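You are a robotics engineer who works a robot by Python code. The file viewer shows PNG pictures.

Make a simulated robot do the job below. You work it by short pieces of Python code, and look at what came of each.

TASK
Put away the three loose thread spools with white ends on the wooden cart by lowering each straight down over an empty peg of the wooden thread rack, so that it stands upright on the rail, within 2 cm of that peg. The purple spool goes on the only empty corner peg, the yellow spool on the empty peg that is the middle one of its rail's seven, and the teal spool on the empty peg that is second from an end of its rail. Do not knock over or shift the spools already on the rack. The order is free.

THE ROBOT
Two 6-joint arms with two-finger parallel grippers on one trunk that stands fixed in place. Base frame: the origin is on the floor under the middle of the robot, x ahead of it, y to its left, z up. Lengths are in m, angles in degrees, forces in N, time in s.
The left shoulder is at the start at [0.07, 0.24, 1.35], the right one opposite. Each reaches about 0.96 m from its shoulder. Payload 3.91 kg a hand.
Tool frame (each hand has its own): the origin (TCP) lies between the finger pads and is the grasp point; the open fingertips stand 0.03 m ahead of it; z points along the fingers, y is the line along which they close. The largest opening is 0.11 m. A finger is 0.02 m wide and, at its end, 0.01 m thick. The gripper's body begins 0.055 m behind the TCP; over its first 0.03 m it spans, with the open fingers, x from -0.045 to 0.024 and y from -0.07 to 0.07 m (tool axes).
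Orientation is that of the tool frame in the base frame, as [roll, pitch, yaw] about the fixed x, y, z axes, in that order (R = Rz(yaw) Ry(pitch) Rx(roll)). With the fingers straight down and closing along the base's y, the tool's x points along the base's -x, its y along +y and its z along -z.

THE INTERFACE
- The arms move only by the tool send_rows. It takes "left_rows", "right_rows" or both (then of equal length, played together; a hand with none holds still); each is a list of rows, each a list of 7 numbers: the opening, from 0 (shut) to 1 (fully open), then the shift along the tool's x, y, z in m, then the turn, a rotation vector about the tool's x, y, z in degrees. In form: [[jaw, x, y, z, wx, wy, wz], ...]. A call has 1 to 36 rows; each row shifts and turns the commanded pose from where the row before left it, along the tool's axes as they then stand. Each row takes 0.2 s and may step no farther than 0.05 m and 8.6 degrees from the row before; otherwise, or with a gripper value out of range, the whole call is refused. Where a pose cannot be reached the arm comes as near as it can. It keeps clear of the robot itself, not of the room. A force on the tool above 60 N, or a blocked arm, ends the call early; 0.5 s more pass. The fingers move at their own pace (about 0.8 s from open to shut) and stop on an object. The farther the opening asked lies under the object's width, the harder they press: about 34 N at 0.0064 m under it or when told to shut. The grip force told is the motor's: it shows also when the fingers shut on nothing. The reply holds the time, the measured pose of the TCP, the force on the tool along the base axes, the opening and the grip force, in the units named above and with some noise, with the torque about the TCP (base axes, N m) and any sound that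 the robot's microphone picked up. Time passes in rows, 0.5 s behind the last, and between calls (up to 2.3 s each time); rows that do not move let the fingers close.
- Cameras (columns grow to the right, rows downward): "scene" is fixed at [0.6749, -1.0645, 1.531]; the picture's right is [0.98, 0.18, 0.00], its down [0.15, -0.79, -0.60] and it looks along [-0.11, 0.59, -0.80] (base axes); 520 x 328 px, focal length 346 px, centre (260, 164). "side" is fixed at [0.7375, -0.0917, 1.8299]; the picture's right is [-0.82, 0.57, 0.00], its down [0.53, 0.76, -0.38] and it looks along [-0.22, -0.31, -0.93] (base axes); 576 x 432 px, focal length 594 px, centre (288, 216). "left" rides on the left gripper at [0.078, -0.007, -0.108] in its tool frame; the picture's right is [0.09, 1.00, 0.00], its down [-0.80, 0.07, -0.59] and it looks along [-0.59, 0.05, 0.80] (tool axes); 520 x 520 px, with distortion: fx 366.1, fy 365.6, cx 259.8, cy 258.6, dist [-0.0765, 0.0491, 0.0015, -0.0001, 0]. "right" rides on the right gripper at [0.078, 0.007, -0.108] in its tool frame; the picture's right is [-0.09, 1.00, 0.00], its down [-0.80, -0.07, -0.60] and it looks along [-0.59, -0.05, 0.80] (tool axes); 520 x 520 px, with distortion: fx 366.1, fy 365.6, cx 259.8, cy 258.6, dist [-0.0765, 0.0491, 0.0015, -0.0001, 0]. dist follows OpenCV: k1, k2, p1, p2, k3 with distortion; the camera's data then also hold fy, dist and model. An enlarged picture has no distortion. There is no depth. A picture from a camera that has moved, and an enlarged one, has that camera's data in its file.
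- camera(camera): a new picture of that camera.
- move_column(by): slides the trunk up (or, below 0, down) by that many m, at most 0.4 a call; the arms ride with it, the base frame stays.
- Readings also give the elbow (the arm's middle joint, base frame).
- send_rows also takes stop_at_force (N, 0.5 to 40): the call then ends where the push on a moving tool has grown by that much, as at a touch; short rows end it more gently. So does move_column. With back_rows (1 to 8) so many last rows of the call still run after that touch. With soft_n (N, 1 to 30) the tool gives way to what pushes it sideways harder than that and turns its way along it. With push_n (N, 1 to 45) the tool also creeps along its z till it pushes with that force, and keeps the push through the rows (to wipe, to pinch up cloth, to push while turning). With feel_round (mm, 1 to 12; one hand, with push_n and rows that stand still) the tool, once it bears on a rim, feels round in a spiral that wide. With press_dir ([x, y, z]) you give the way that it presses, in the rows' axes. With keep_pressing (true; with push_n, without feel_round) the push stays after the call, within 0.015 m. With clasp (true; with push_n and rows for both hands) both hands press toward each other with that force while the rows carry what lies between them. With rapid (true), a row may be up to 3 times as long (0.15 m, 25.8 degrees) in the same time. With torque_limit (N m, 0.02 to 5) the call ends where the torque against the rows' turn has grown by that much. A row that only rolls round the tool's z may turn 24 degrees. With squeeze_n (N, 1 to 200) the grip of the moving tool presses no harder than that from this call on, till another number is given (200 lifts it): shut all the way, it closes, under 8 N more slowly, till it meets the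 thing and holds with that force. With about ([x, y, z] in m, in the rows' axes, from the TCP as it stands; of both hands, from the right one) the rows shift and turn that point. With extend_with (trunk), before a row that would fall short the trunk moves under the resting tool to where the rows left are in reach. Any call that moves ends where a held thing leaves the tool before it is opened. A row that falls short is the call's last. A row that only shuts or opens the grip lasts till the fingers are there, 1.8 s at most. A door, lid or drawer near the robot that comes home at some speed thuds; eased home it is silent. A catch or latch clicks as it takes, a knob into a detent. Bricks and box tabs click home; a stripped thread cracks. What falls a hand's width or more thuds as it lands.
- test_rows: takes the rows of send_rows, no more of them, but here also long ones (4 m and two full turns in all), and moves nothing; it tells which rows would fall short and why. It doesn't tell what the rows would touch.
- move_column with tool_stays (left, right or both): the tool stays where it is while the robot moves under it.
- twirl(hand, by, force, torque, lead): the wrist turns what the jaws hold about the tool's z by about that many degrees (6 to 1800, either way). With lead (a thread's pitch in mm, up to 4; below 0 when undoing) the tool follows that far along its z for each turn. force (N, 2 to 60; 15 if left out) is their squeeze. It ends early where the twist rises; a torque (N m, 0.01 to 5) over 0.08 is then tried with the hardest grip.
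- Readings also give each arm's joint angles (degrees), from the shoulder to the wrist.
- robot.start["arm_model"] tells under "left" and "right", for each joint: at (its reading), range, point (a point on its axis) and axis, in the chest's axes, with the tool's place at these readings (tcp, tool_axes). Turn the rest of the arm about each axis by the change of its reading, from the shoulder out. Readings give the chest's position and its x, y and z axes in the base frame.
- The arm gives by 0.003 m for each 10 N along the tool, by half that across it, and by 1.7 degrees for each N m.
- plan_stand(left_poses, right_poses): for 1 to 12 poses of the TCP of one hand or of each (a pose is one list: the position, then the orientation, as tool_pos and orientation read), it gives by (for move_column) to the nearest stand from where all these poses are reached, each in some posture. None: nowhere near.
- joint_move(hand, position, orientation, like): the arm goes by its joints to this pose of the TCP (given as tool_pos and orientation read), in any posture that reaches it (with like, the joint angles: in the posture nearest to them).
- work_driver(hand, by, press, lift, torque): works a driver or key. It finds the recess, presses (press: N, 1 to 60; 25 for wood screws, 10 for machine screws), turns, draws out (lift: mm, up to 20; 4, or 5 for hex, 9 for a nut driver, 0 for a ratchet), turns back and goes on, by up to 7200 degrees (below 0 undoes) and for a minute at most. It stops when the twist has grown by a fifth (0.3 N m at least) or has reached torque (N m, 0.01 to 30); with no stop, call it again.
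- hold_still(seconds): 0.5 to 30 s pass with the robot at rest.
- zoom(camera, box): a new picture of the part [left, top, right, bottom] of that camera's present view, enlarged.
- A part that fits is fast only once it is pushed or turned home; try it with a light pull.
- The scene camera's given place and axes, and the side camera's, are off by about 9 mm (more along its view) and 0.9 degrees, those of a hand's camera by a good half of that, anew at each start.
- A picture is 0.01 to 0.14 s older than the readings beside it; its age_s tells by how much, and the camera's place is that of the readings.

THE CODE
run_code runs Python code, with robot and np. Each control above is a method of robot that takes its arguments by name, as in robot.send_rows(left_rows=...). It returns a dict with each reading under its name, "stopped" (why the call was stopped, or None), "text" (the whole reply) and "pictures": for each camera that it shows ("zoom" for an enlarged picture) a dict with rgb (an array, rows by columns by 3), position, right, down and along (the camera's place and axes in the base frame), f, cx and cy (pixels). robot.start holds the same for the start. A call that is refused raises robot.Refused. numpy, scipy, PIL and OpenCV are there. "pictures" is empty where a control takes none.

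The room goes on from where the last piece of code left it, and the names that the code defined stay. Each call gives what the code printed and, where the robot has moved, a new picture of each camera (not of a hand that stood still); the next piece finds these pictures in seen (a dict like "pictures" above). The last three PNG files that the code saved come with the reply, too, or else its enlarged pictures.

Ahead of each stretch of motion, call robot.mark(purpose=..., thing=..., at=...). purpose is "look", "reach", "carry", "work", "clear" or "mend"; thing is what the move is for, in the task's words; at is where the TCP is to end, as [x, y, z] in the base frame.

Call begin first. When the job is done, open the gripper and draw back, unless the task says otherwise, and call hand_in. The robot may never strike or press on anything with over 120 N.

Request:
begin()

```text
The code runs in /workdir/runs/start0.
t: 0.0
left_tool_pos: [0.7239, 0.2391, 0.9777]
left_orientation: [179.9, -0.2, 179.9]
left_contact_force: [0.4, 0.3, 0.5]
left_ft_torque: [0.0, -0.01, 0.0]
left_gripper_width: 0.11
left_gripper_force: 0.2
left_joint angles: [44.9, 0.0, 0.0, 63.7, 0.0, -108.5, -0.1]
left_elbow: [0.3736, 0.2413, 1.0735]
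right_tool_pos: [0.3637, -0.4869, 0.979]
right_orientation: [179.8, -0.3, -180.0]
right_contact_force: [0.1, -0.4, 0.5]
right_ft_torque: [-0.01, 0.01, -0.02]
right_gripper_width: 0.1098
right_gripper_force: 0.0
right_joint angles: [-32.5, 91.1, 0.0, 120.3, 73.1, -61.8, 34.9]
right_elbow: [0.0903, -0.65, 1.3428]
trunk travel left (down, up): [-0.845, 0.095]
chest position: [0.0043, -0.002, 1.349]
chest axes: [[1.0, -0.0004, -0.0028], [0.0004, 1.0, 0.0015], [0.0028, -0.0015, 1.0]]
at 0 s; pictures: scene, right, left, side
```

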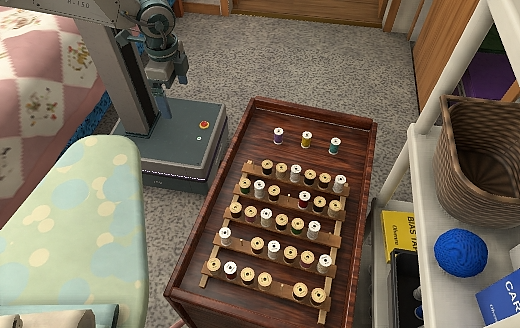

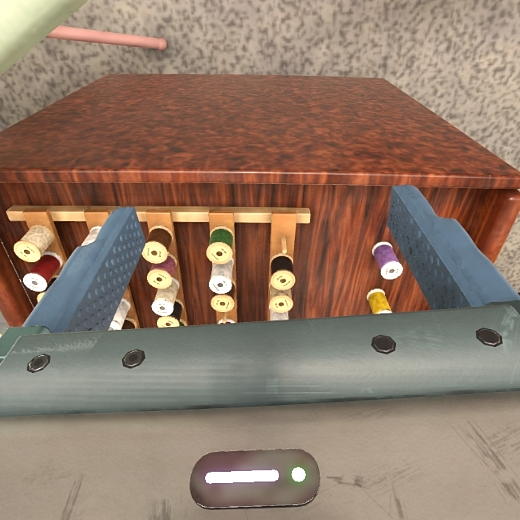

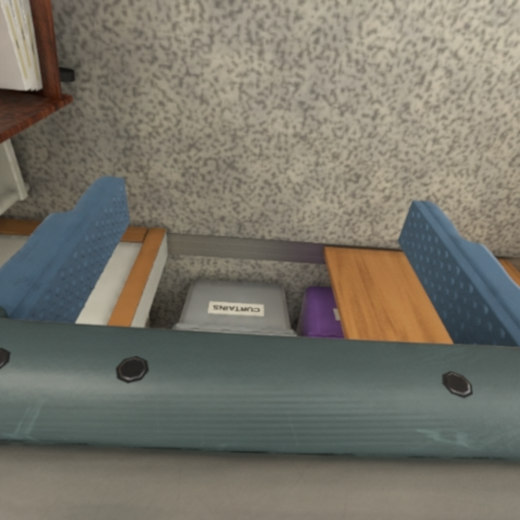

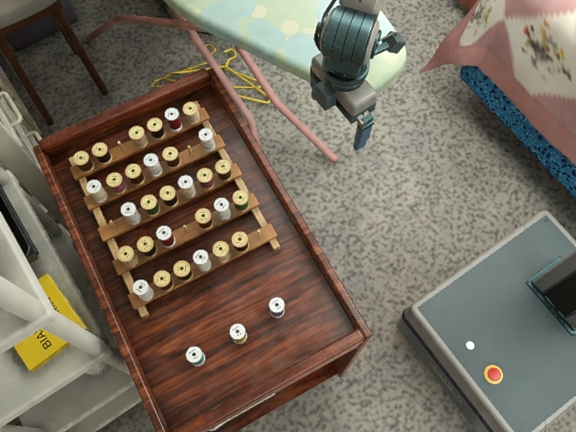

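```python
from PIL import Image
import cv2, json
S=robot.start
print(S.keys())
for k,p in S['pictures'].items():
    print(k,{a:(b if a!='rgb' else b.shape) for a,b in p.items()})
print(S['arm_model'])
z1=robot.zoom(camera='scene',box=[180,100,380,328])['pictures']['zoom']
z2=robot.zoom(camera='side',box=[50,80,330,390])['pictures']['zoom']
z3=robot.zoom(camera='right',box=[200,160,440,340])['pictures']['zoom']
for i,z in enumerate([z1,z2,z3]):
    print({a:(b if a!='rgb' else b.shape) for a,b in z.items()})
    Image.fromarray(z['rgb']).save(f'z{i}.png')
```

```text
dict_keys(['stopped', 'text', 't', 'left_tool_pos', 'left_orientation', 'left_contact_force', 'left_ft_torque', 'left_gripper_width', 'left_gripper_force', 'left_joint angles', 'left_elbow', 'right_tool_pos', 'right_orientation', 'right_contact_force', 'right_ft_torque', 'right_gripper_width', 'right_gripper_force', 'right_joint angles', 'right_elbow', 'trunk travel left (down, up)', 'chest position', 'chest axes', 'pictures', 'arm_model'])
scene {'position': array([ 0.6749, -1.0645,  1.531 ]), 'right': array([0.9831, 0.1829, 0.    ]), 'down': array([ 0.1462, -0.7858, -0.601 ]), 'along': array([-0.1099,  0.5908, -0.7993]), 'f': 346.3, 'cx': 260.0, 'cy': 164.0, 'age_s': 0.023, 'rgb': (328, 520, 3)}
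right {'position': array([ 0.2853, -0.4788,  1.0881]), 'right': array([0.0874, 0.9962, 0.0022]), 'down': array([ 0.8022, -0.0717,  0.5929]), 'along': array([ 0.5908, -0.05  , -0.8054]), 'f': 366.1, 'cx': 259.8, 'cy': 258.6, 'fy': 365.6, 'dist': array([-0.0765,  0.0491,  0.0015, -0.0001,  0.    ]), 'model': 'radial', 'age_s': 0.051, 'rgb': (520, 520, 3)}
left {'position': array([0.646 , 0.2306, 1.0849]), 'right': array([-0.0868,  0.9962,  0.0023]), 'down': array([0.7999, 0.0682, 0.5962]), 'along': array([ 0.5939,  0.0535, -0.8028]), 'f': 366.1, 'cx': 259.8, 'cy': 258.6, 'fy': 365.6, 'dist': array([-0.0765,  0.0491,  0.0015, -0.0001,  0.    ]), 'model': 'radial', 'age_s': 0.026, 'rgb': (520, 520, 3)}
side {'position': array([ 0.7375, -0.0917,  1.8299]), 'right': array([-0.8205,  0.5716,  0.    ]), 'down': array([ 0.5292,  0.7596, -0.3781]), 'along': array([-0.2161, -0.3102, -0.9258]), 'f': 593.5, 'cx': 288.0, 'cy': 216.0, 'age_s': 0.051, 'rgb': (432, 576, 3)}
{'left': {'at': [44.91, 0.03, 0.0, 63.71, 0.01, -108.52, -0.06], 'range': [[-66.0, 170.0], [-23.0, 147.0], [0.0, 0.0], [2.0, 144.0], [-164.0, 164.0], [-115.0, 115.0], [-172.0, 172.0]], 'point': [[0.0662, 0.1678, 0.0006], [0.0662, 0.242, 0.0005], [0.1533, 0.2419, -0.0863], [0.3706, 0.2418, -0.2749], [0.4861, 0.2418, -0.2567], [0.7179, 0.242, -0.1779], [0.7181, 0.2419, -0.2329]], 'axis': [[0.0, -1.0, 0.0015], [0.7062, 0.001, 0.708], [0.0, 0.0, 0.0], [0.0003, -1.0, 0.0011], [-0.9467, -0.0007, -0.322], [0.0003, -1.0, 0.0013], [-0.0046, 0.0013, 1.0]], 'slides': [False, False, False, False, False, False, False], 'tcp': [0.7187, 0.2417, -0.3679], 'tool_axes': [[-1.0, 0.0008, -0.0046], [0.0008, 1.0, -0.0013], [0.0046, -0.0013, -1.0]]}, 'right': {'at': [-32.46, 91.08, 0.0, 120.33, 73.13, -61.83, 34.87], 'range': [[-66.0, 170.0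], [-23.0, 147.0], [0.0, 0.0], [2.0, 144.0], [-164.0, 164.0], [-115.0, 115.0], [-172.0, 172.0]], 'point': [[0.0662, -0.1638, 0.0011], [0.0662, -0.238, 0.0012], [0.0674, -0.361, 0.0034], [0.0872, -0.648, -0.0024], [0.1794, -0.6072, -0.0616], [0.3567, -0.4837, -0.1767], [0.3569, -0.4837, -0.2317]], 'axis': [[0.0, -1.0, 0.0015], [-0.8452, 0.0008, 0.5344], [0.0, 0.0, 0.0], [0.5343, 0.02, 0.8451], [0.7245, 0.5042, -0.47], [0.5718, -0.8204, 0.0013], [0.0028, 0.0003, -1.0]], 'slides': [False, False, False, False, False, False, False], 'tcp': [0.3573, -0.4837, -0.3667], 'tool_axes': [[-1.0, -0.0001, -0.0028], [-0.0001, 1.0, 0.0003], [0.0028, 0.0003, -1.0]]}}
{'position': array([ 0.6749, -1.0645,  1.531 ]), 'right': array([0.9831, 0.1829, 0.    ]), 'down': array([ 0.1462, -0.7858, -0.601 ]), 'along': array([-0.1099,  0.5908, -0.7993]), 'f': 498.2, 'cx': 231.2, 'cy': 92.1, 'age_s': 0.023, 'rgb': (328, 520, 3)}
{'position': array([ 0.7375, -0.0917,  1.8299]), 'right': array([-0.8205,  0.5716,  0.    ]), 'down': array([ 0.5292,  0.7596, -0.3781]), 'along': array([-0.2161, -0.3102, -0.9258]), 'f': 827.0, 'cx': 401.3, 'cy': 189.5, 'age_s': 0.051, 'rgb': (432, 576, 3)}
{'position': array([ 0.2853, -0.4788,  1.0881]), 'right': array([0.0874, 0.9962, 0.0022]), 'down': array([ 0.8022, -0.0717,  0.5929]), 'along': array([ 0.5908, -0.05  , -0.8054]), 'f': 779.2, 'cx': 128.2, 'cy': 279.3, 'age_s': 0.051, 'rgb': (520, 520, 3)}
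at 0 s; pictures: z0.png, z1.png, z2.png
```

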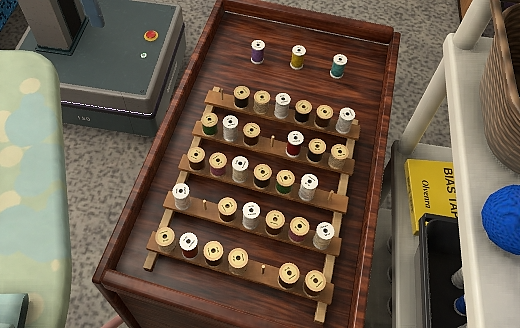

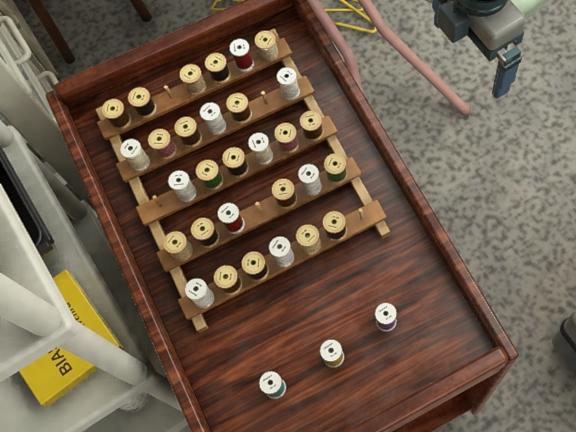

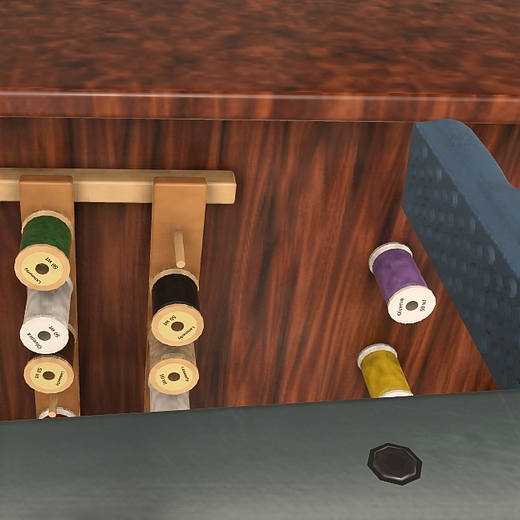

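```python
Z={}
def zm(name,cam,box,scale=2):
    z=robot.zoom(camera=cam,box=box)['pictures']['zoom']
    Z[name]=z
    im=Image.fromarray(z['rgb'])
    im=im.resize((im.width*scale,im.height*scale),Image.LANCZOS)
    im.save(name+'.png')
    print(name,z['f'],z['cx'],z['cy'],z['rgb'].shape)
    return z
zm('sc1','scene',[228,120,358,202])
zm('sc2','scene',[215,172,355,260])
zm('sc3','scene',[197,222,342,314])
```

```text
sc1 1385.2 128.0 176.0 (328, 520, 3)
sc2 1286.2 167.1 -29.1 (328, 520, 3)
sc3 1234.6 226.1 -206.8 (328, 520, 3)
at 0 s; pictures: sc1.png, sc2.png, sc3.png
```

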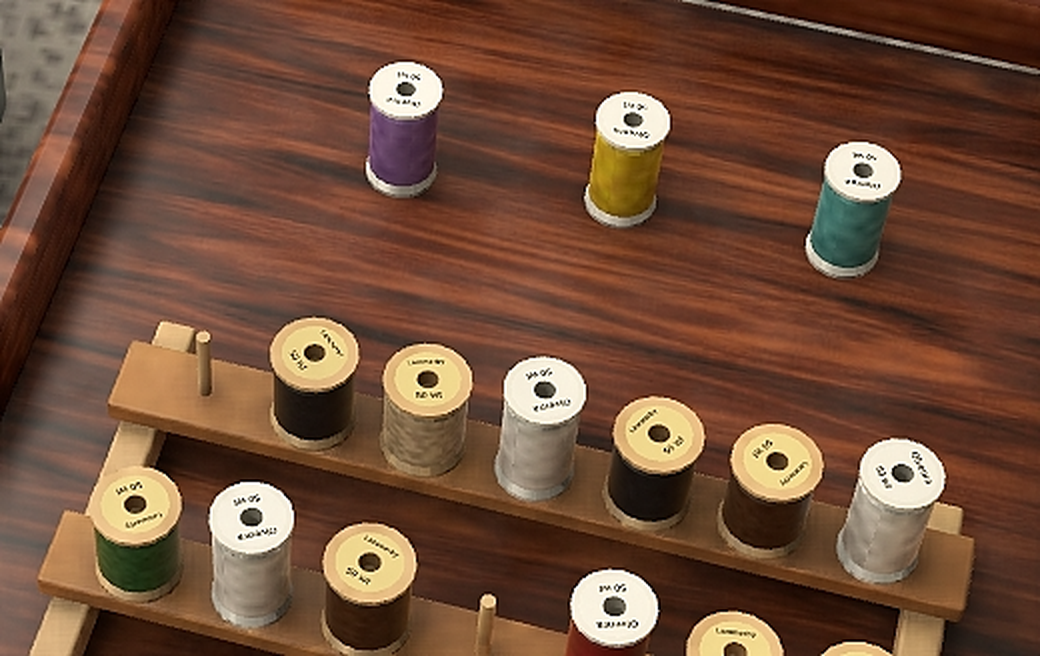

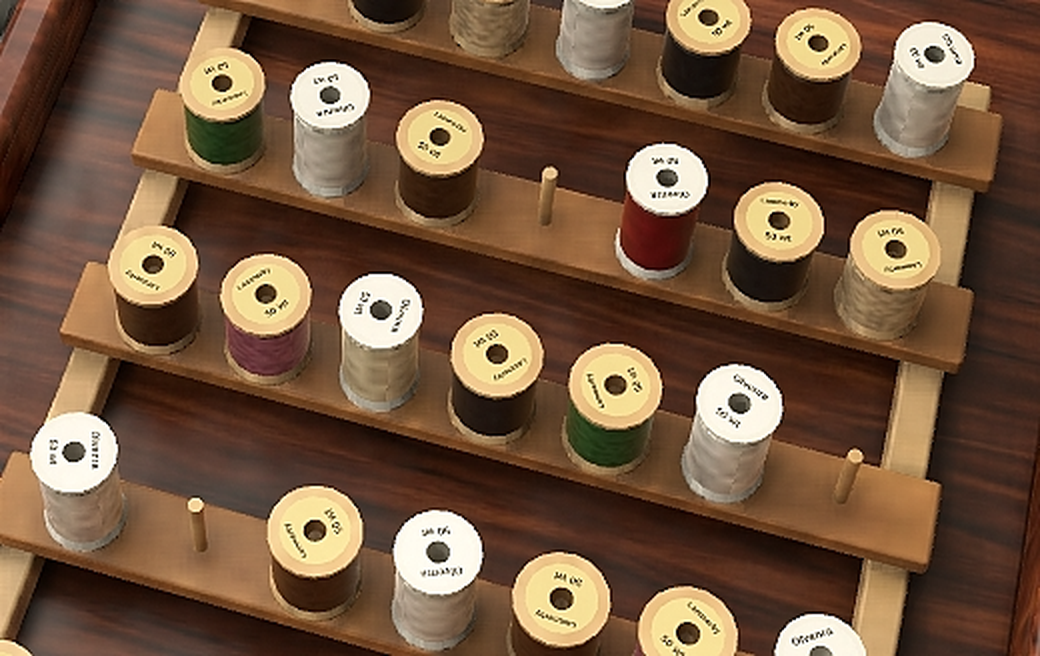

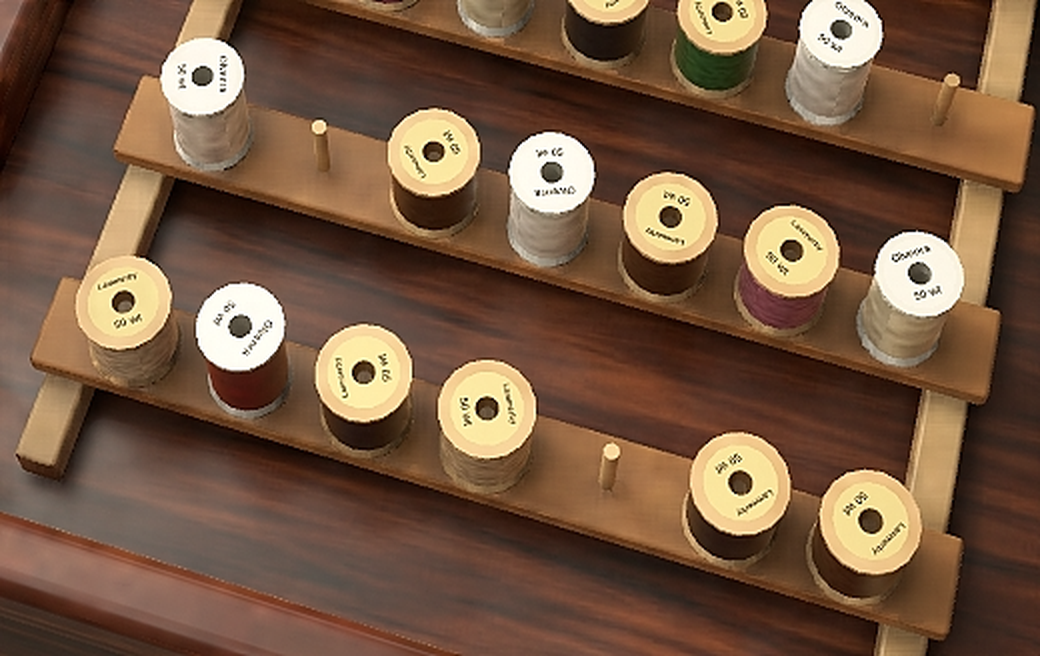

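```python
zm('sd1','side',[170,280,300,378])
zm('sd2','side',[110,180,290,315])
zm('sd3','side',[65,92,245,227])
```

```text
sd1 2616.0 521.6 -282.1 (432, 576, 3)
sd2 1899.1 569.6 115.2 (432, 576, 3)
sd3 1899.1 713.6 396.8 (432, 576, 3)
at 0 s; pictures: sd1.png, sd2.png, sd3.png
```

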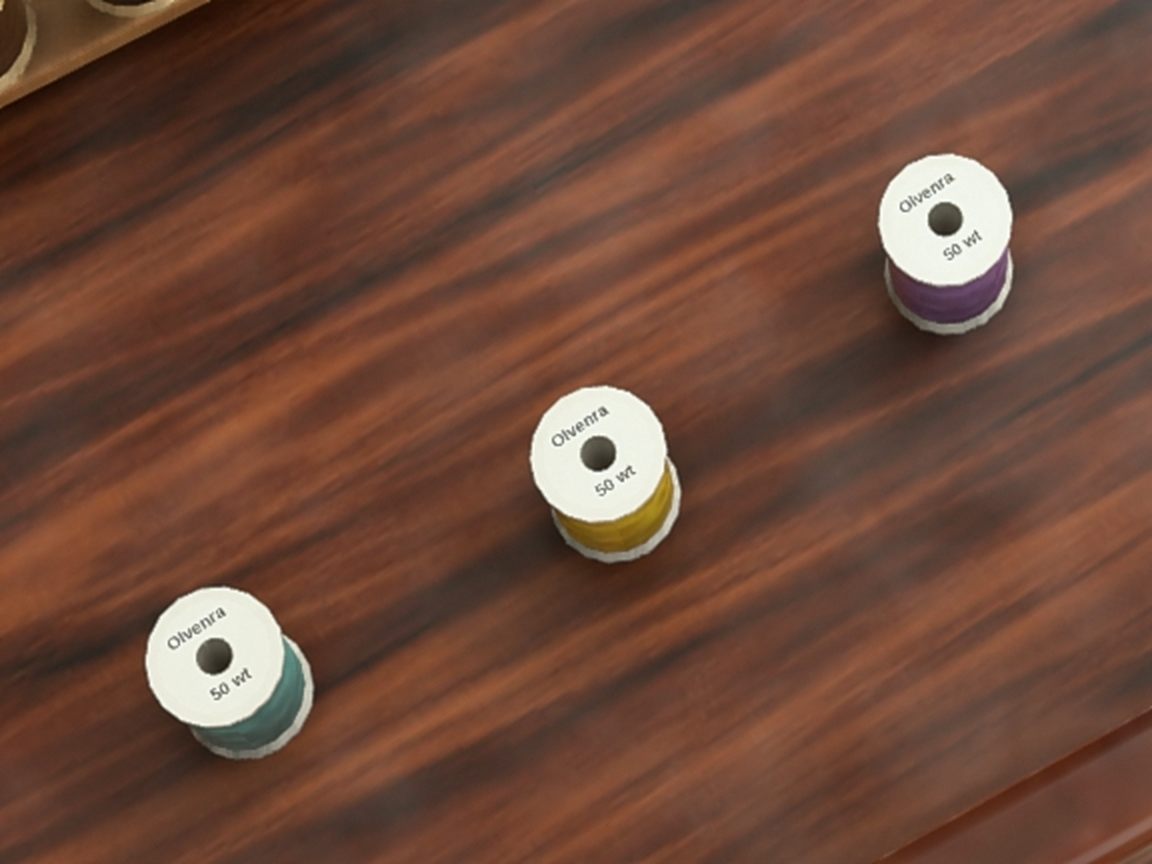

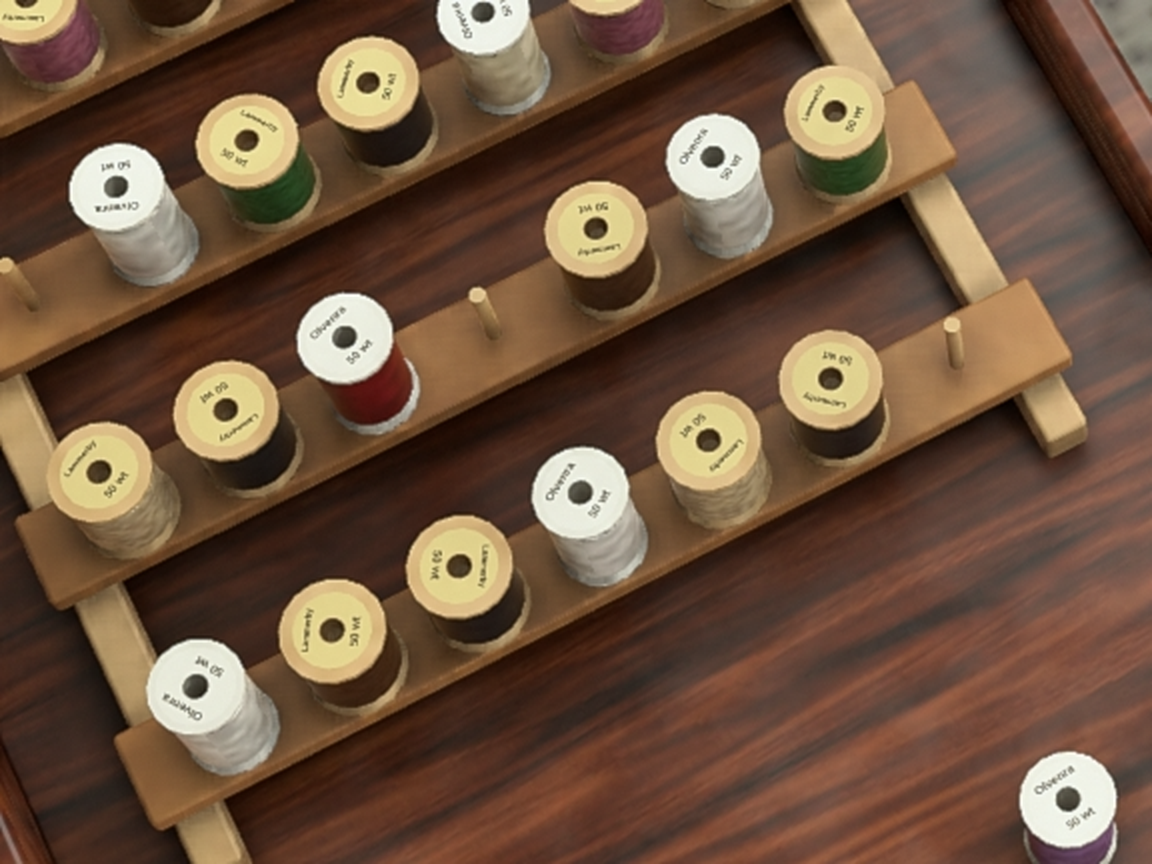

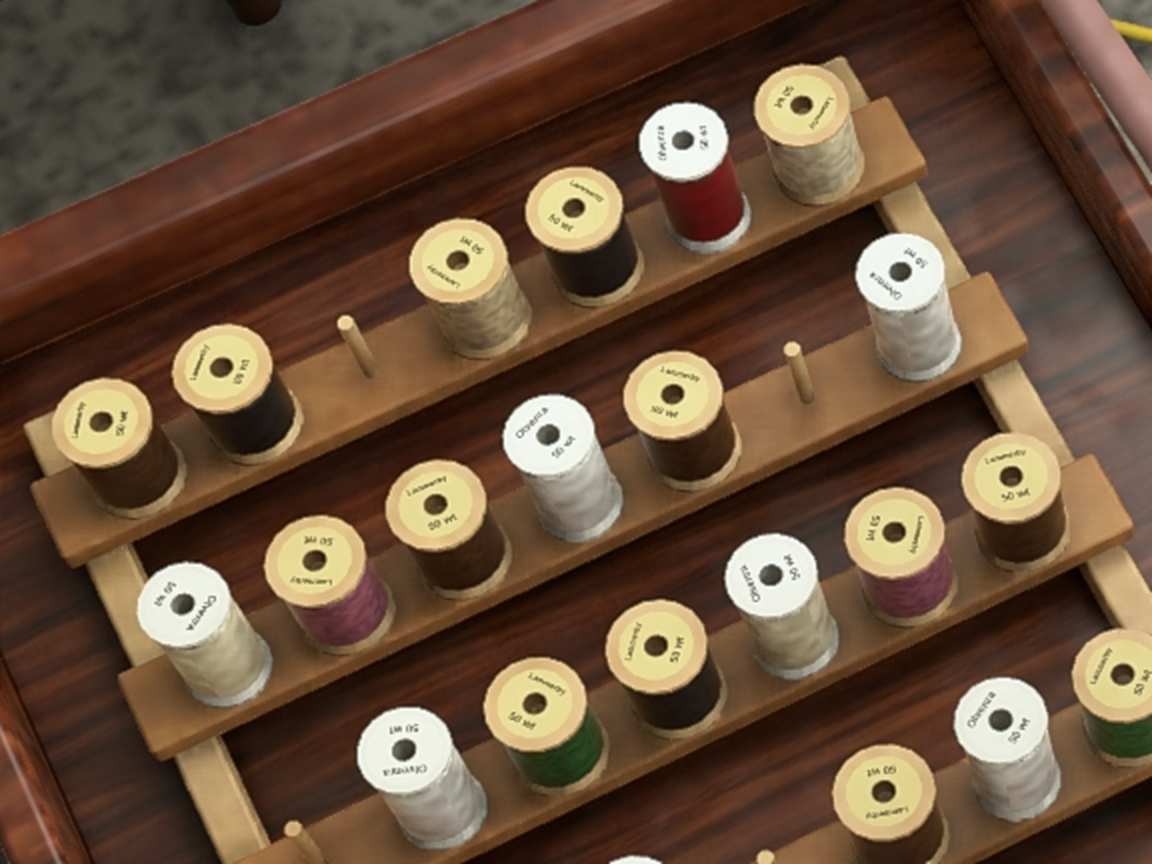

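```python
zm('r1','right',[190,195,330,335])
zm('r2','right',[330,210,450,330])
zm('r3','right',[0,170,200,370])
```

```text
r1 1350.7 259.1 236.3 (520, 520, 3)
r2 1542.0 -296.8 211.7 (520, 520, 3)
r3 917.0 669.9 231.5 (520, 520, 3)
at 0 s; pictures: r1.png, r2.png, r3.png
```

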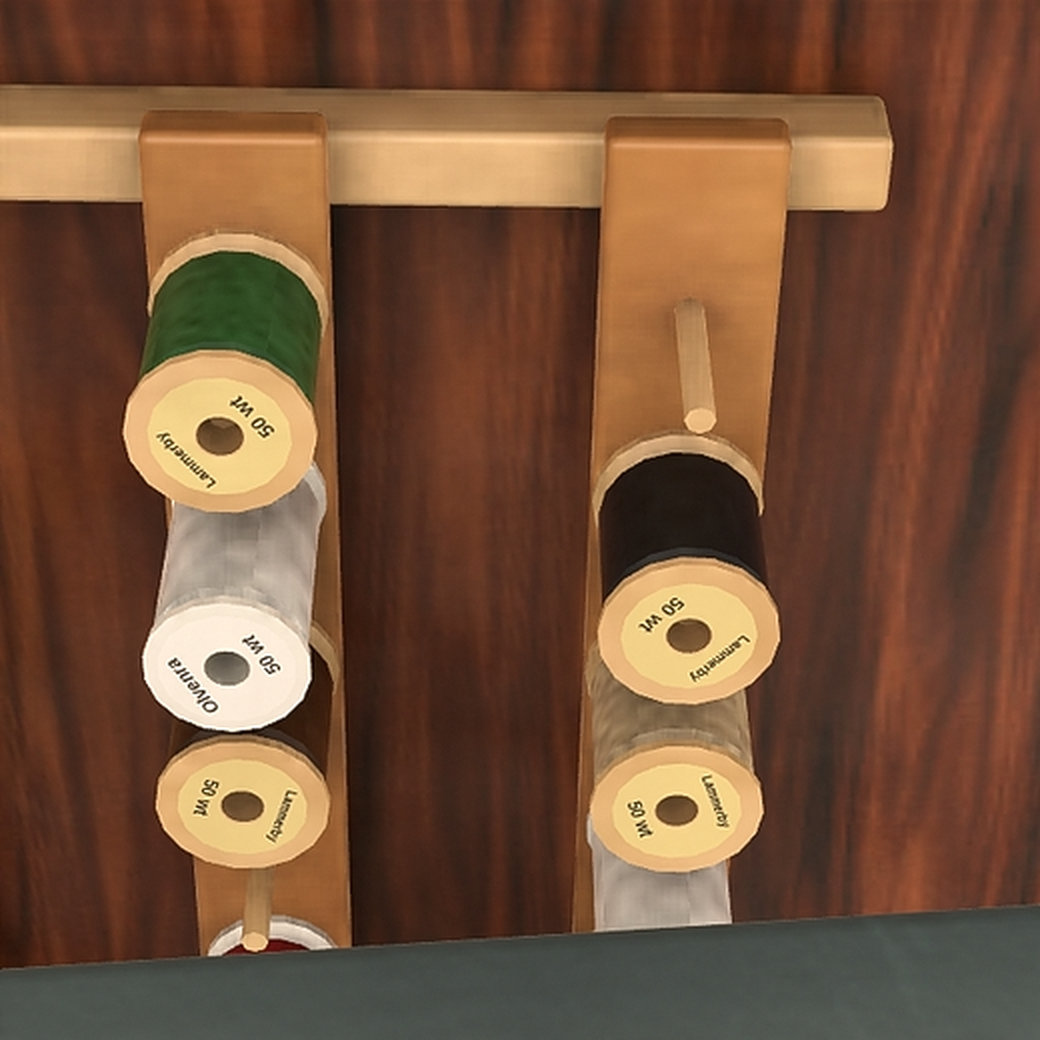

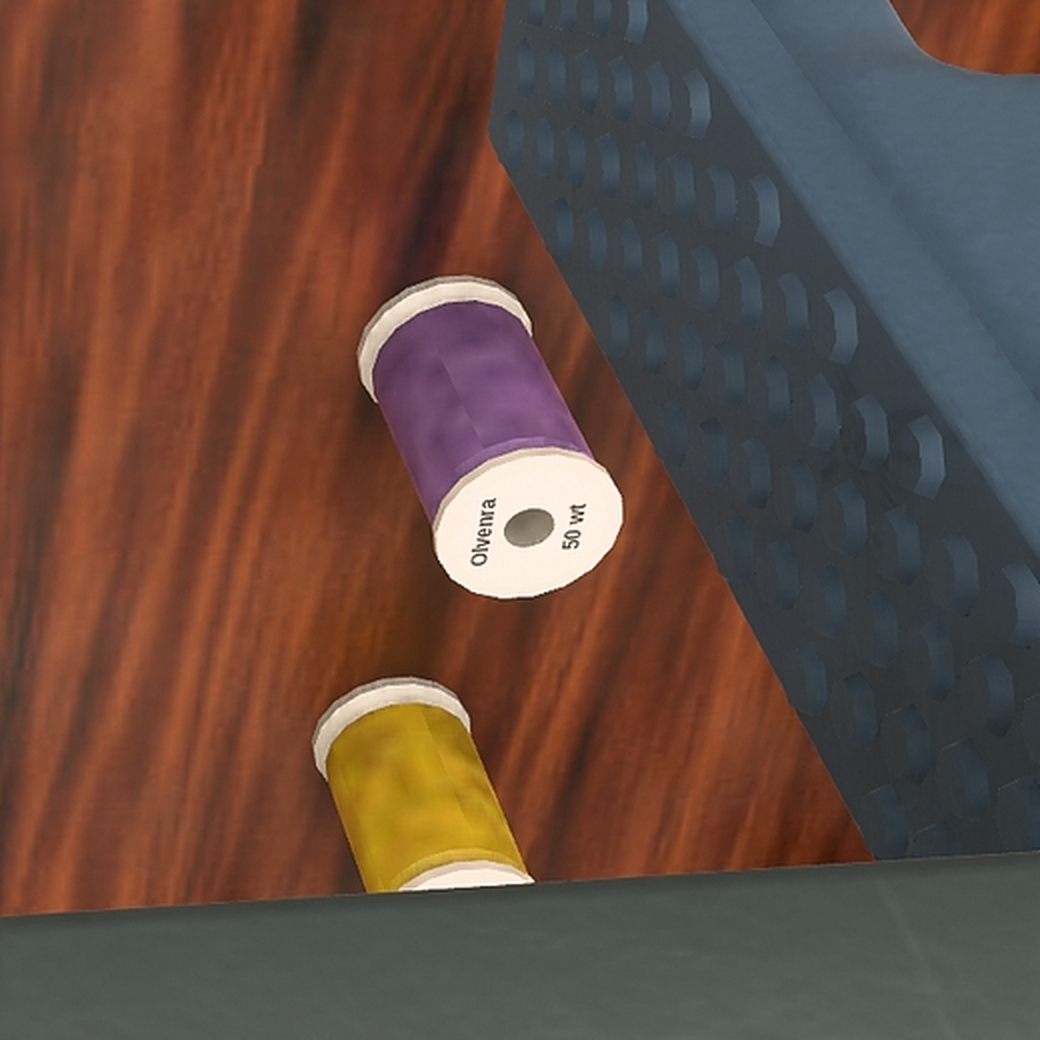

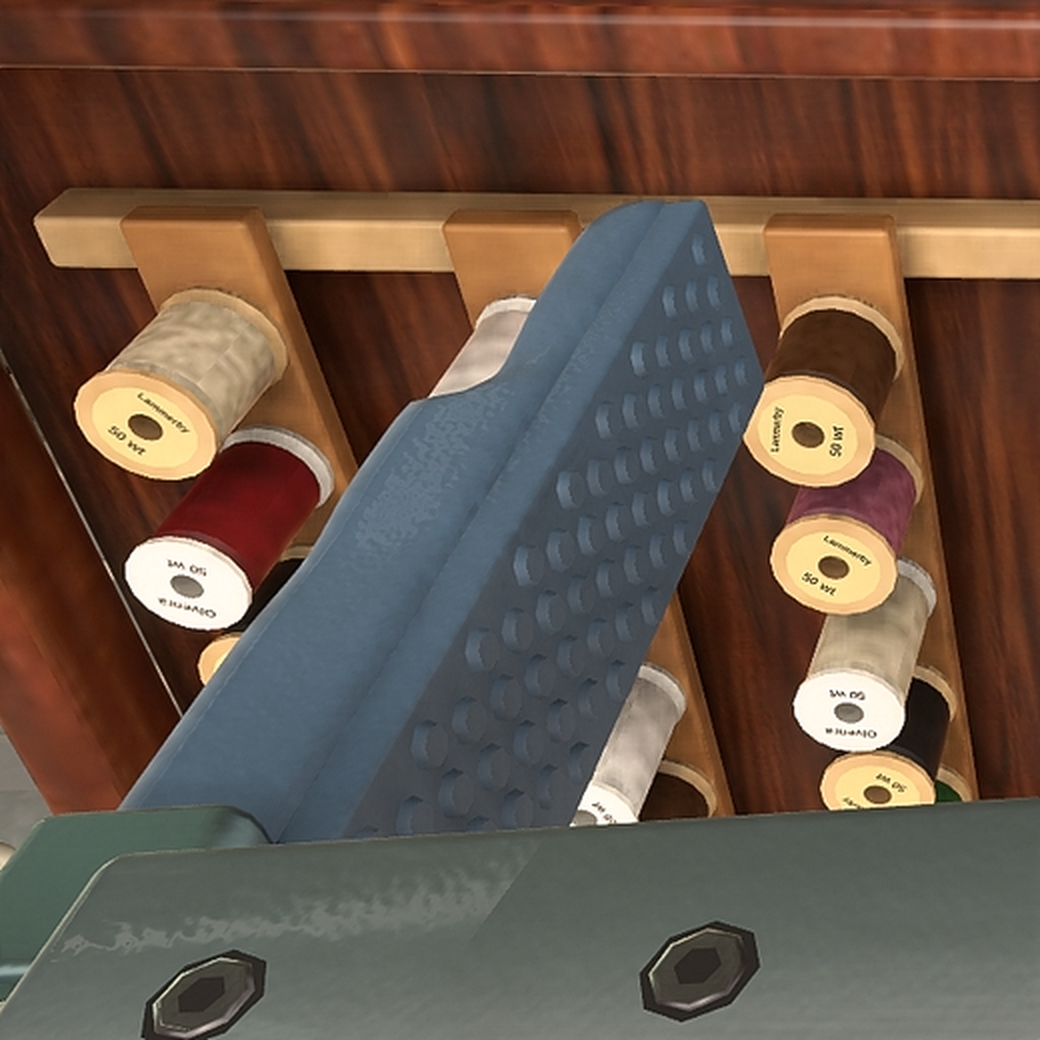

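```python
from scipy.spatial.transform import Rotation as Rot
from scipy.optimize import least_squares
from scipy import ndimage as ndi
raw={
'sc1':dict(pur=(406,89),yel=(633,119.5),tea=(863,170),P11=(204,337),R12=(314,352),R13=(427.5,379),R14=(544.5,390),R15=(659,433),R16=(777,461),R17=(902,473),R21=(135,504),R22=(251.5,517),R23=(369.5,561.5),P24=(488,600),R25=(614.5,606)),
'sc2':dict(R21=(222.5,83),R22=(330,94.5),R23=(440,136.5),P24=(550,172),R25=(667,177.5),R26=(778.5,220),R27=(895.5,249),R31=(153,264),R32=(266,293),R33=(380.5,309.5),R34=(497,353.5),R35=(615.5,384.5),R36=(739.5,403),P37=(855,455),R41=(74,452),P42=(196,504),R43=(314.5,530),R44=(438,551.5),R45=(561.5,598)),
'sc3':dict(R41=(202.5,75.5),P42=(319.5,126.5),R43=(433.5,151),R44=(552,171.5),R45=(671,216),R46=(791.5,250),R47=(919,272.5),R51=(123,301),R52=(240,326),R53=(363.5,372),R54=(487,408),P55=(611.5,451),R56=(740.5,482),R57=(870.5,520.5)),
'sd1':dict(pur=(945,218.5),yel=(598,453.5),tea=(214,656)),
'sd2':dict(P11=(952,325),R12=(831,378),R13=(708,440),R14=(580.5,492),R15=(459,566),R16=(331.5,630),R17=(195.5,685.5),R21=(835,111),R22=(713,156),R23=(596,228),P24=(477,295),R25=(344,337),R26=(225.5,409),R27=(99,471.5),R34=(367.5,82),R35=(247,140),R36=(116,186)),
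'sd3':dict(R51=(801.5,104.5),R52=(683,140),R53=(574,207.5),R54=(457.5,260),P55=(345,323),R56=(222,367),R57=(101,421.5),R41=(900,271),P42=(792,349),R43=(672.5,393),R44=(548,434),R45=(435.5,504),R46=(314.5,560),R47=(182.5,604),R31=(1011.5,475.5),R32=(894.5,531),R33=(771,574),R34=(656,645),R35=(535,704),R36=(403.5,749),P37=(293,829)),
'r1':dict(P11=(700.5,420),R12=(688.5,635),R13=(676,809),R21=(220,436),R22=(227,668),R23=(242,806),P24=(255,942)),
'r2':dict(pur=(529,527)),
'r3':dict(R51=(144,427),R52=(186,586.5),R31=(808,434),R32=(833,567),R33=(849,712),R34=(877.5,794.5)),
}
def holefit(z,uv,r_guess):
    # radial edge fit of dark hole; uv in continuous px of z
    g=z['rgb'].astype(float)[...,:2].mean(2)
    c=np.array(uv,float)
    for it in range(2):
        pts=[]
        for a in np.linspace(0,2*np.pi,48,endpoint=False):
            rs=np.arange(0.4*r_guess,1.55*r_guess,0.1)
            xs=c[0]+rs*np.cos(a)-0.5; ys=c[1]+rs*np.sin(a)-0.5
            v=ndi.map_coordinates(g,[ys,xs],order=1)
            d=ndi.gaussian_filter1d(v,5,order=1,mode='nearest')
            k=np.argmax(d); pts.append([xs[k]+0.5,ys[k]+0.5])
        e=cv2.fitEllipse(np.array(pts,np.float32)); c=np.array(e[0])
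    return c,e[1]
def ray(z,uv):
    d=z['along']+z['right']*(uv[0]-z['cx'])/z['f']+z['down']*(uv[1]-z['cy'])/z['f']
    return z['position'],d/np.linalg.norm(d)
obs=[]
rg=dict(sc1=5,sc2=5,sc3=5.5,sd1=8.5,sd2=6,sd3=6,r1=10,r2=11,r3=7)
for im,d in raw.items():
    for k,uv in d.items():
        uv=np.array(uv)/2
        if k[0]!='P':
            c,ax=holefit(Z[im],uv,rg[im])
            if np.linalg.norm(c-uv)>0.8: print(im,k,c-uv,ax)
            else: uv=c
        obs.append((im,k,uv))
def camof(im): return {'sc':'scene','sd':'side'}.get(im[:2],'right')
def camR(z):
    M=np.array([z['right'],z['down'],z['along']]).T
    U,_,V=np.linalg.svd(M); return U@V
def corr(z,p):
    R0=camR(z); return z['position']+R0@p[:3], R0@Rot.from_rotvec(p[3:]).as_matrix()
def proj(z,p,X):
    c,R=corr(z,p); q=(np.asarray(X)-c)@R
    return np.stack([z['cx']+z['f']*q[...,0]/q[...,2],z['cy']+z['f']*q[...,1]/q[...,2]],-1)
def tri(rs):
    A=np.zeros((3,3));b=np.zeros(3)
    for o,d in rs:
        M=np.eye(3)-np.outer(d,d);A+=M;b+=M@o
    return np.linalg.solve(A,b)
names=sorted({k for _,k,_ in obs})
X0={n:tri([ray(Z[im],uv) for im,k,uv in obs if k==n]) for n in names}
white=['R14','R17','R22','R25','R33','R36','R41','R44','R47','R52']
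groups=[white,[n for n in names if n[0]=='R' and n not in white],[n for n in names if n[0]=='P'],['pur','yel','tea']]
cams=['scene','side','right']
def unpack(x):
    return {c:x[6*i:6*i+6] for i,c in enumerate(cams)},{n:x[18+3*i:21+3*i] for i,n in enumerate(names)}
def res(x):
    C,X=unpack(x);r=[]
    for im,k,uv in obs:
        r+=list((proj(Z[im],C[camof(im)],X[k])-uv)/0.4)
    for c in cams:
        s=0.55 if c=='right' else 1
        r+=list(C[c][:3]/(np.array([.005,.005,.008])*s))+list(C[c][3:]/(np.radians(.55)*s))
    for g in groups:
        zz=np.array([X[n][2] for n in g]); r+=list((zz-zz.mean())/0.0003)
    return np.array(r)
x0=np.concatenate([np.zeros(18)]+[X0[n] for n in names])
sol=least_squares(res,x0,x_scale=0.01)
C,X=unpack(sol.x)
np.set_printoptions(precision=4,suppress=True)
print(np.sqrt(np.mean(sol.fun**2)))
for c in cams: print(c,C[c][:3],np.degrees(C[c][3:]))
cov=np.linalg.inv(sol.jac.T@sol.jac); sd=np.sqrt(np.diag(cov))
for i,n in enumerate(names): print(n,X[n],X0[n],sd[18+3*i:21+3*i])
```

```text
r1 R13 [0.38485718 0.79458618] (15.372661590576172, 21.46100616455078)
0.1948885948958394
scene [ 0.0037 -0.0013  0.0034] [-0.5277 -0.0834  0.2651]
side [-0.002   0.0003  0.0005] [-0.0407 -0.0269 -0.2008]
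right [-0.0006 -0.0011 -0.0026] [-0.156  -0.0176  0.1435]
P11 [ 0.5474 -0.471   0.72  ] [ 0.5445 -0.4689  0.7263] [0.0026 0.0024 0.0041]
P24 [ 0.6641 -0.5637  0.7202] [ 0.6608 -0.5604  0.7261] [0.0029 0.0025 0.0042]
P37 [ 0.781  -0.6566  0.7201] [ 0.7779 -0.6533  0.7285] [0.0034 0.0028 0.0041]
P42 [ 0.5639 -0.7141  0.7202] [ 0.5617 -0.7108  0.7266] [0.0027 0.0027 0.0042]
P55 [ 0.6808 -0.8071  0.7201] [ 0.678  -0.8036  0.7267] [0.0031 0.0032 0.0042]
R12 [ 0.5892 -0.4754  0.7261] [ 0.586  -0.4732  0.7321] [0.0027 0.0024 0.0041]
R13 [ 0.6308 -0.4799  0.7259] [ 0.6275 -0.4776  0.7316] [0.0029 0.0024 0.0041]
R14 [ 0.6726 -0.4843  0.736 ] [ 0.67   -0.4814  0.7449] [0.003  0.0025 0.0041]
R15 [ 0.7144 -0.4887  0.726 ] [ 0.7117 -0.4858  0.7353] [0.0031 0.0025 0.0041]
R16 [ 0.7562 -0.4931  0.726 ] [ 0.7532 -0.4902  0.7356] [0.0033 0.0026 0.0041]
R17 [ 0.798  -0.4976  0.736 ] [ 0.7948 -0.4947  0.7457] [0.0035 0.0027 0.0041]
R21 [ 0.539  -0.5506  0.726 ] [ 0.5361 -0.5476  0.7325] [0.0026 0.0024 0.0041]
R22 [ 0.5807 -0.555   0.736 ] [ 0.5777 -0.5519  0.7421] [0.0027 0.0024 0.0041]
R23 [ 0.6225 -0.5595  0.726 ] [ 0.6193 -0.5562  0.7319] [0.0028 0.0024 0.0041]
R25 [ 0.706  -0.5683  0.736 ] [ 0.7033 -0.5652  0.7443] [0.0031 0.0026 0.0041]
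R26 [ 0.7478 -0.5727  0.726 ] [ 0.7448 -0.5696  0.7347] [0.0033 0.0026 0.0041]
R27 [ 0.7896 -0.5771  0.726 ] [ 0.7864 -0.574   0.735 ] [0.0034 0.0027 0.0041]
R31 [ 0.5306 -0.6302  0.726 ] [ 0.5279 -0.6269  0.7316] [0.0026 0.0025 0.0041]
R32 [ 0.5723 -0.6347  0.726 ] [ 0.5694 -0.6313  0.7313] [0.0027 0.0025 0.0041]
R33 [ 0.614  -0.6391  0.7359] [ 0.611  -0.6357  0.7407] [0.0028 0.0026 0.0041]
R34 [ 0.6559 -0.6435  0.726 ] [ 0.6527 -0.6404  0.731 ] [0.0029 0.0026 0.0041]
R35 [ 0.6976 -0.6479  0.726 ] [ 0.6948 -0.6446  0.7337] [0.0031 0.0027 0.0041]
R36 [ 0.7394 -0.6524  0.736 ] [ 0.7364 -0.6491  0.7438] [0.0032 0.0027 0.0041]
R41 [ 0.5221 -0.7099  0.736 ] [ 0.5198 -0.7066  0.7417] [0.0027 0.0027 0.0041]
R43 [ 0.6056 -0.7187  0.726 ] [ 0.6033 -0.7154  0.7324] [0.0028 0.0028 0.0041]
R44 [ 0.6475 -0.7231  0.736 ] [ 0.6449 -0.7198  0.7426] [0.003  0.0028 0.0041]
R45 [ 0.6892 -0.7276  0.726 ] [ 0.6866 -0.7242  0.733 ] [0.0031 0.0029 0.0041]
R46 [ 0.731 -0.732  0.726] [ 0.728  -0.7286  0.7333] [0.0032 0.003  0.0041]
R47 [ 0.7727 -0.7364  0.736 ] [ 0.7696 -0.733   0.7435] [0.0034 0.003  0.0041]
R51 [ 0.5137 -0.7895  0.726 ] [ 0.5116 -0.7855  0.7303] [0.0027 0.003  0.0041]
R52 [ 0.5555 -0.7939  0.736 ] [ 0.5531 -0.79    0.74  ] [0.0028 0.003  0.0041]
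R53 [ 0.5973 -0.7983  0.726 ] [ 0.5947 -0.795   0.7319] [0.0029 0.0031 0.0041]
R54 [ 0.639  -0.8027  0.726 ] [ 0.6364 -0.7993  0.7323] [0.003  0.0031 0.0041]
R56 [ 0.7226 -0.8116  0.726 ] [ 0.7196 -0.8081  0.7329] [0.0033 0.0032 0.0041]
R57 [ 0.7643 -0.816   0.726 ] [ 0.7612 -0.8125  0.7333] [0.0034 0.0033 0.0041]
pur [ 0.601  -0.3283  0.7082] [ 0.5979 -0.3271  0.7147] [0.0029 0.0027 0.0042]
tea [ 0.7809 -0.3385  0.7081] [ 0.7778 -0.3363  0.72  ] [0.0035 0.0028 0.0042]
yel [ 0.691  -0.3285  0.708 ] [ 0.6884 -0.3262  0.7191] [0.0031 0.0027 0.0042]
at 0 s; pictures: none, as the robot has not moved
```

```python
def rayc(z,p,uv):
    c,R=corr(z,p); d=R@np.array([(uv[0]-z['cx'])/z['f'],(uv[1]-z['cy'])/z['f'],1]); return c,d/np.linalg.norm(d)
def onz(z,p,uv,h):
    c,d=rayc(z,p,uv); return c+d*(h-c[2])/d[2]
def T(*a): return tri([rayc(Z[im],C[camof(im)],np.array(uv)/2) for im,uv in a])
print('base P11',T(('sc1',(205.5,390)),('sd2',(956.5,361)),('r1',(688.5,309))))
print('base P24',T(('sc2',(545,220)),('sd2',(493,330))))
print('base P42',T(('sc3',(322.5,165)),('sd3',(807,396))))
def circ(c,r,n=60):
    a=np.linspace(0,2*np.pi,n); return np.array(c)+np.stack([r*np.cos(a),r*np.sin(a),0*a],1)
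from PIL import ImageDraw
def overlay(name,p,curves,out,scale=2):
    z=Z[name]; im=Image.fromarray(z['rgb']); im=im.resize((im.width*scale,im.height*scale),Image.LANCZOS); d=ImageDraw.Draw(im)
    for cv in curves:
        d.line([tuple(q) for q in proj(z,p,cv)*scale],fill=(0,255,0),width=1)
    im.save(out)
h=0.708
print('dia',np.linalg.norm(onz(Z['sd1'],C['side'],(879/2,219/2),h)-onz(Z['sd1'],C['side'],(1012.5/2,219/2),h)))
print('hole',np.linalg.norm(onz(Z['sd1'],C['side'],(927.5/2,219/2),h)-onz(Z['sd1'],C['side'],(962.5/2,219/2),h)))
print('peg',np.linalg.norm(onz(Z['r1'],C['right'],(685/2,420/2),.72)-onz(Z['r1'],C['right'],(716/2,420/2),.72)))
cs=[]
for n in ['pur','yel','tea']:
    cs+=[circ(X[n],0.0145),circ(X[n]-[0,0,0.055],0.0145)]
overlay('r2',C['right'],cs,'o1.png'); overlay('sc1',C['scene'],cs,'o2.png')
ori=[180,0,174]
poses=[[*X[n][:2],zz,*ori] for n in ['pur','yel','tea'] for zz in (0.712,0.82)]+[[*X[n][:2],zz,*ori] for n in ['P11','P24','P42'] for zz in (0.74,0.82)]
print(robot.plan_stand(right_poses=poses))
sp=S['pictures']
for hh in (0.8,0.85,0.9,0.95):
    print(hh,'board scene',[onz(sp['scene'],C['scene'],uv,hh)[:2] for uv in [(100,135),(135,143),(145,230),(148,300)]],'side',[onz(sp['side'],C['side'],uv,hh)[:2] for uv in [(406,60),(390,84),(300,75),(200,25)]])
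zm('sc_all','scene',[0,0,520,328])
```

```text
base P11 [ 0.5472 -0.4711  0.6865]
base P24 [ 0.6642 -0.5646  0.6873]
base P42 [ 0.5637 -0.7144  0.6871]
dia 0.02911978501765816
hole 0.007634398593335784
peg 0.005204540579413043
{'stopped': None, 'text': 'by: None', 'by': None, 'pictures': {}}
0.8 board scene [array([ 0.12  , -0.5125]), array([ 0.2279, -0.5227]), array([ 0.3523, -0.7645]), array([ 0.4163, -0.9103])] side [array([ 0.0951, -0.5872]), array([ 0.1599, -0.5593]), array([ 0.2998, -0.6828]), array([ 0.403 , -0.9107])]
0.85 board scene [array([ 0.1583, -0.5501]), array([ 0.2588, -0.5596]), array([ 0.3746, -0.7848]), array([ 0.4342, -0.9206])] side [array([ 0.1264, -0.5631]), array([ 0.1881, -0.5366]), array([ 0.3211, -0.6541]), array([ 0.4193, -0.8709])]
0.9 board scene [array([ 0.1966, -0.5877]), array([ 0.2896, -0.5965]), array([ 0.3969, -0.8051]), array([ 0.4522, -0.9309])] side [array([ 0.1577, -0.5391]), array([ 0.2162, -0.5139]), array([ 0.3424, -0.6254]), array([ 0.4357, -0.8312])]
0.95 board scene [array([ 0.2348, -0.6253]), array([ 0.3205, -0.6334]), array([ 0.4193, -0.8254]), array([ 0.4701, -0.9412])] side [array([ 0.189 , -0.5151]), array([ 0.2444, -0.4913]), array([ 0.3638, -0.5968]), array([ 0.452 , -0.7915])]
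sc_all 346.3 260.0 164.0 (328, 520, 3)
at 0 s; pictures: scene, side, o1.png, o2.png, sc_all.png
```

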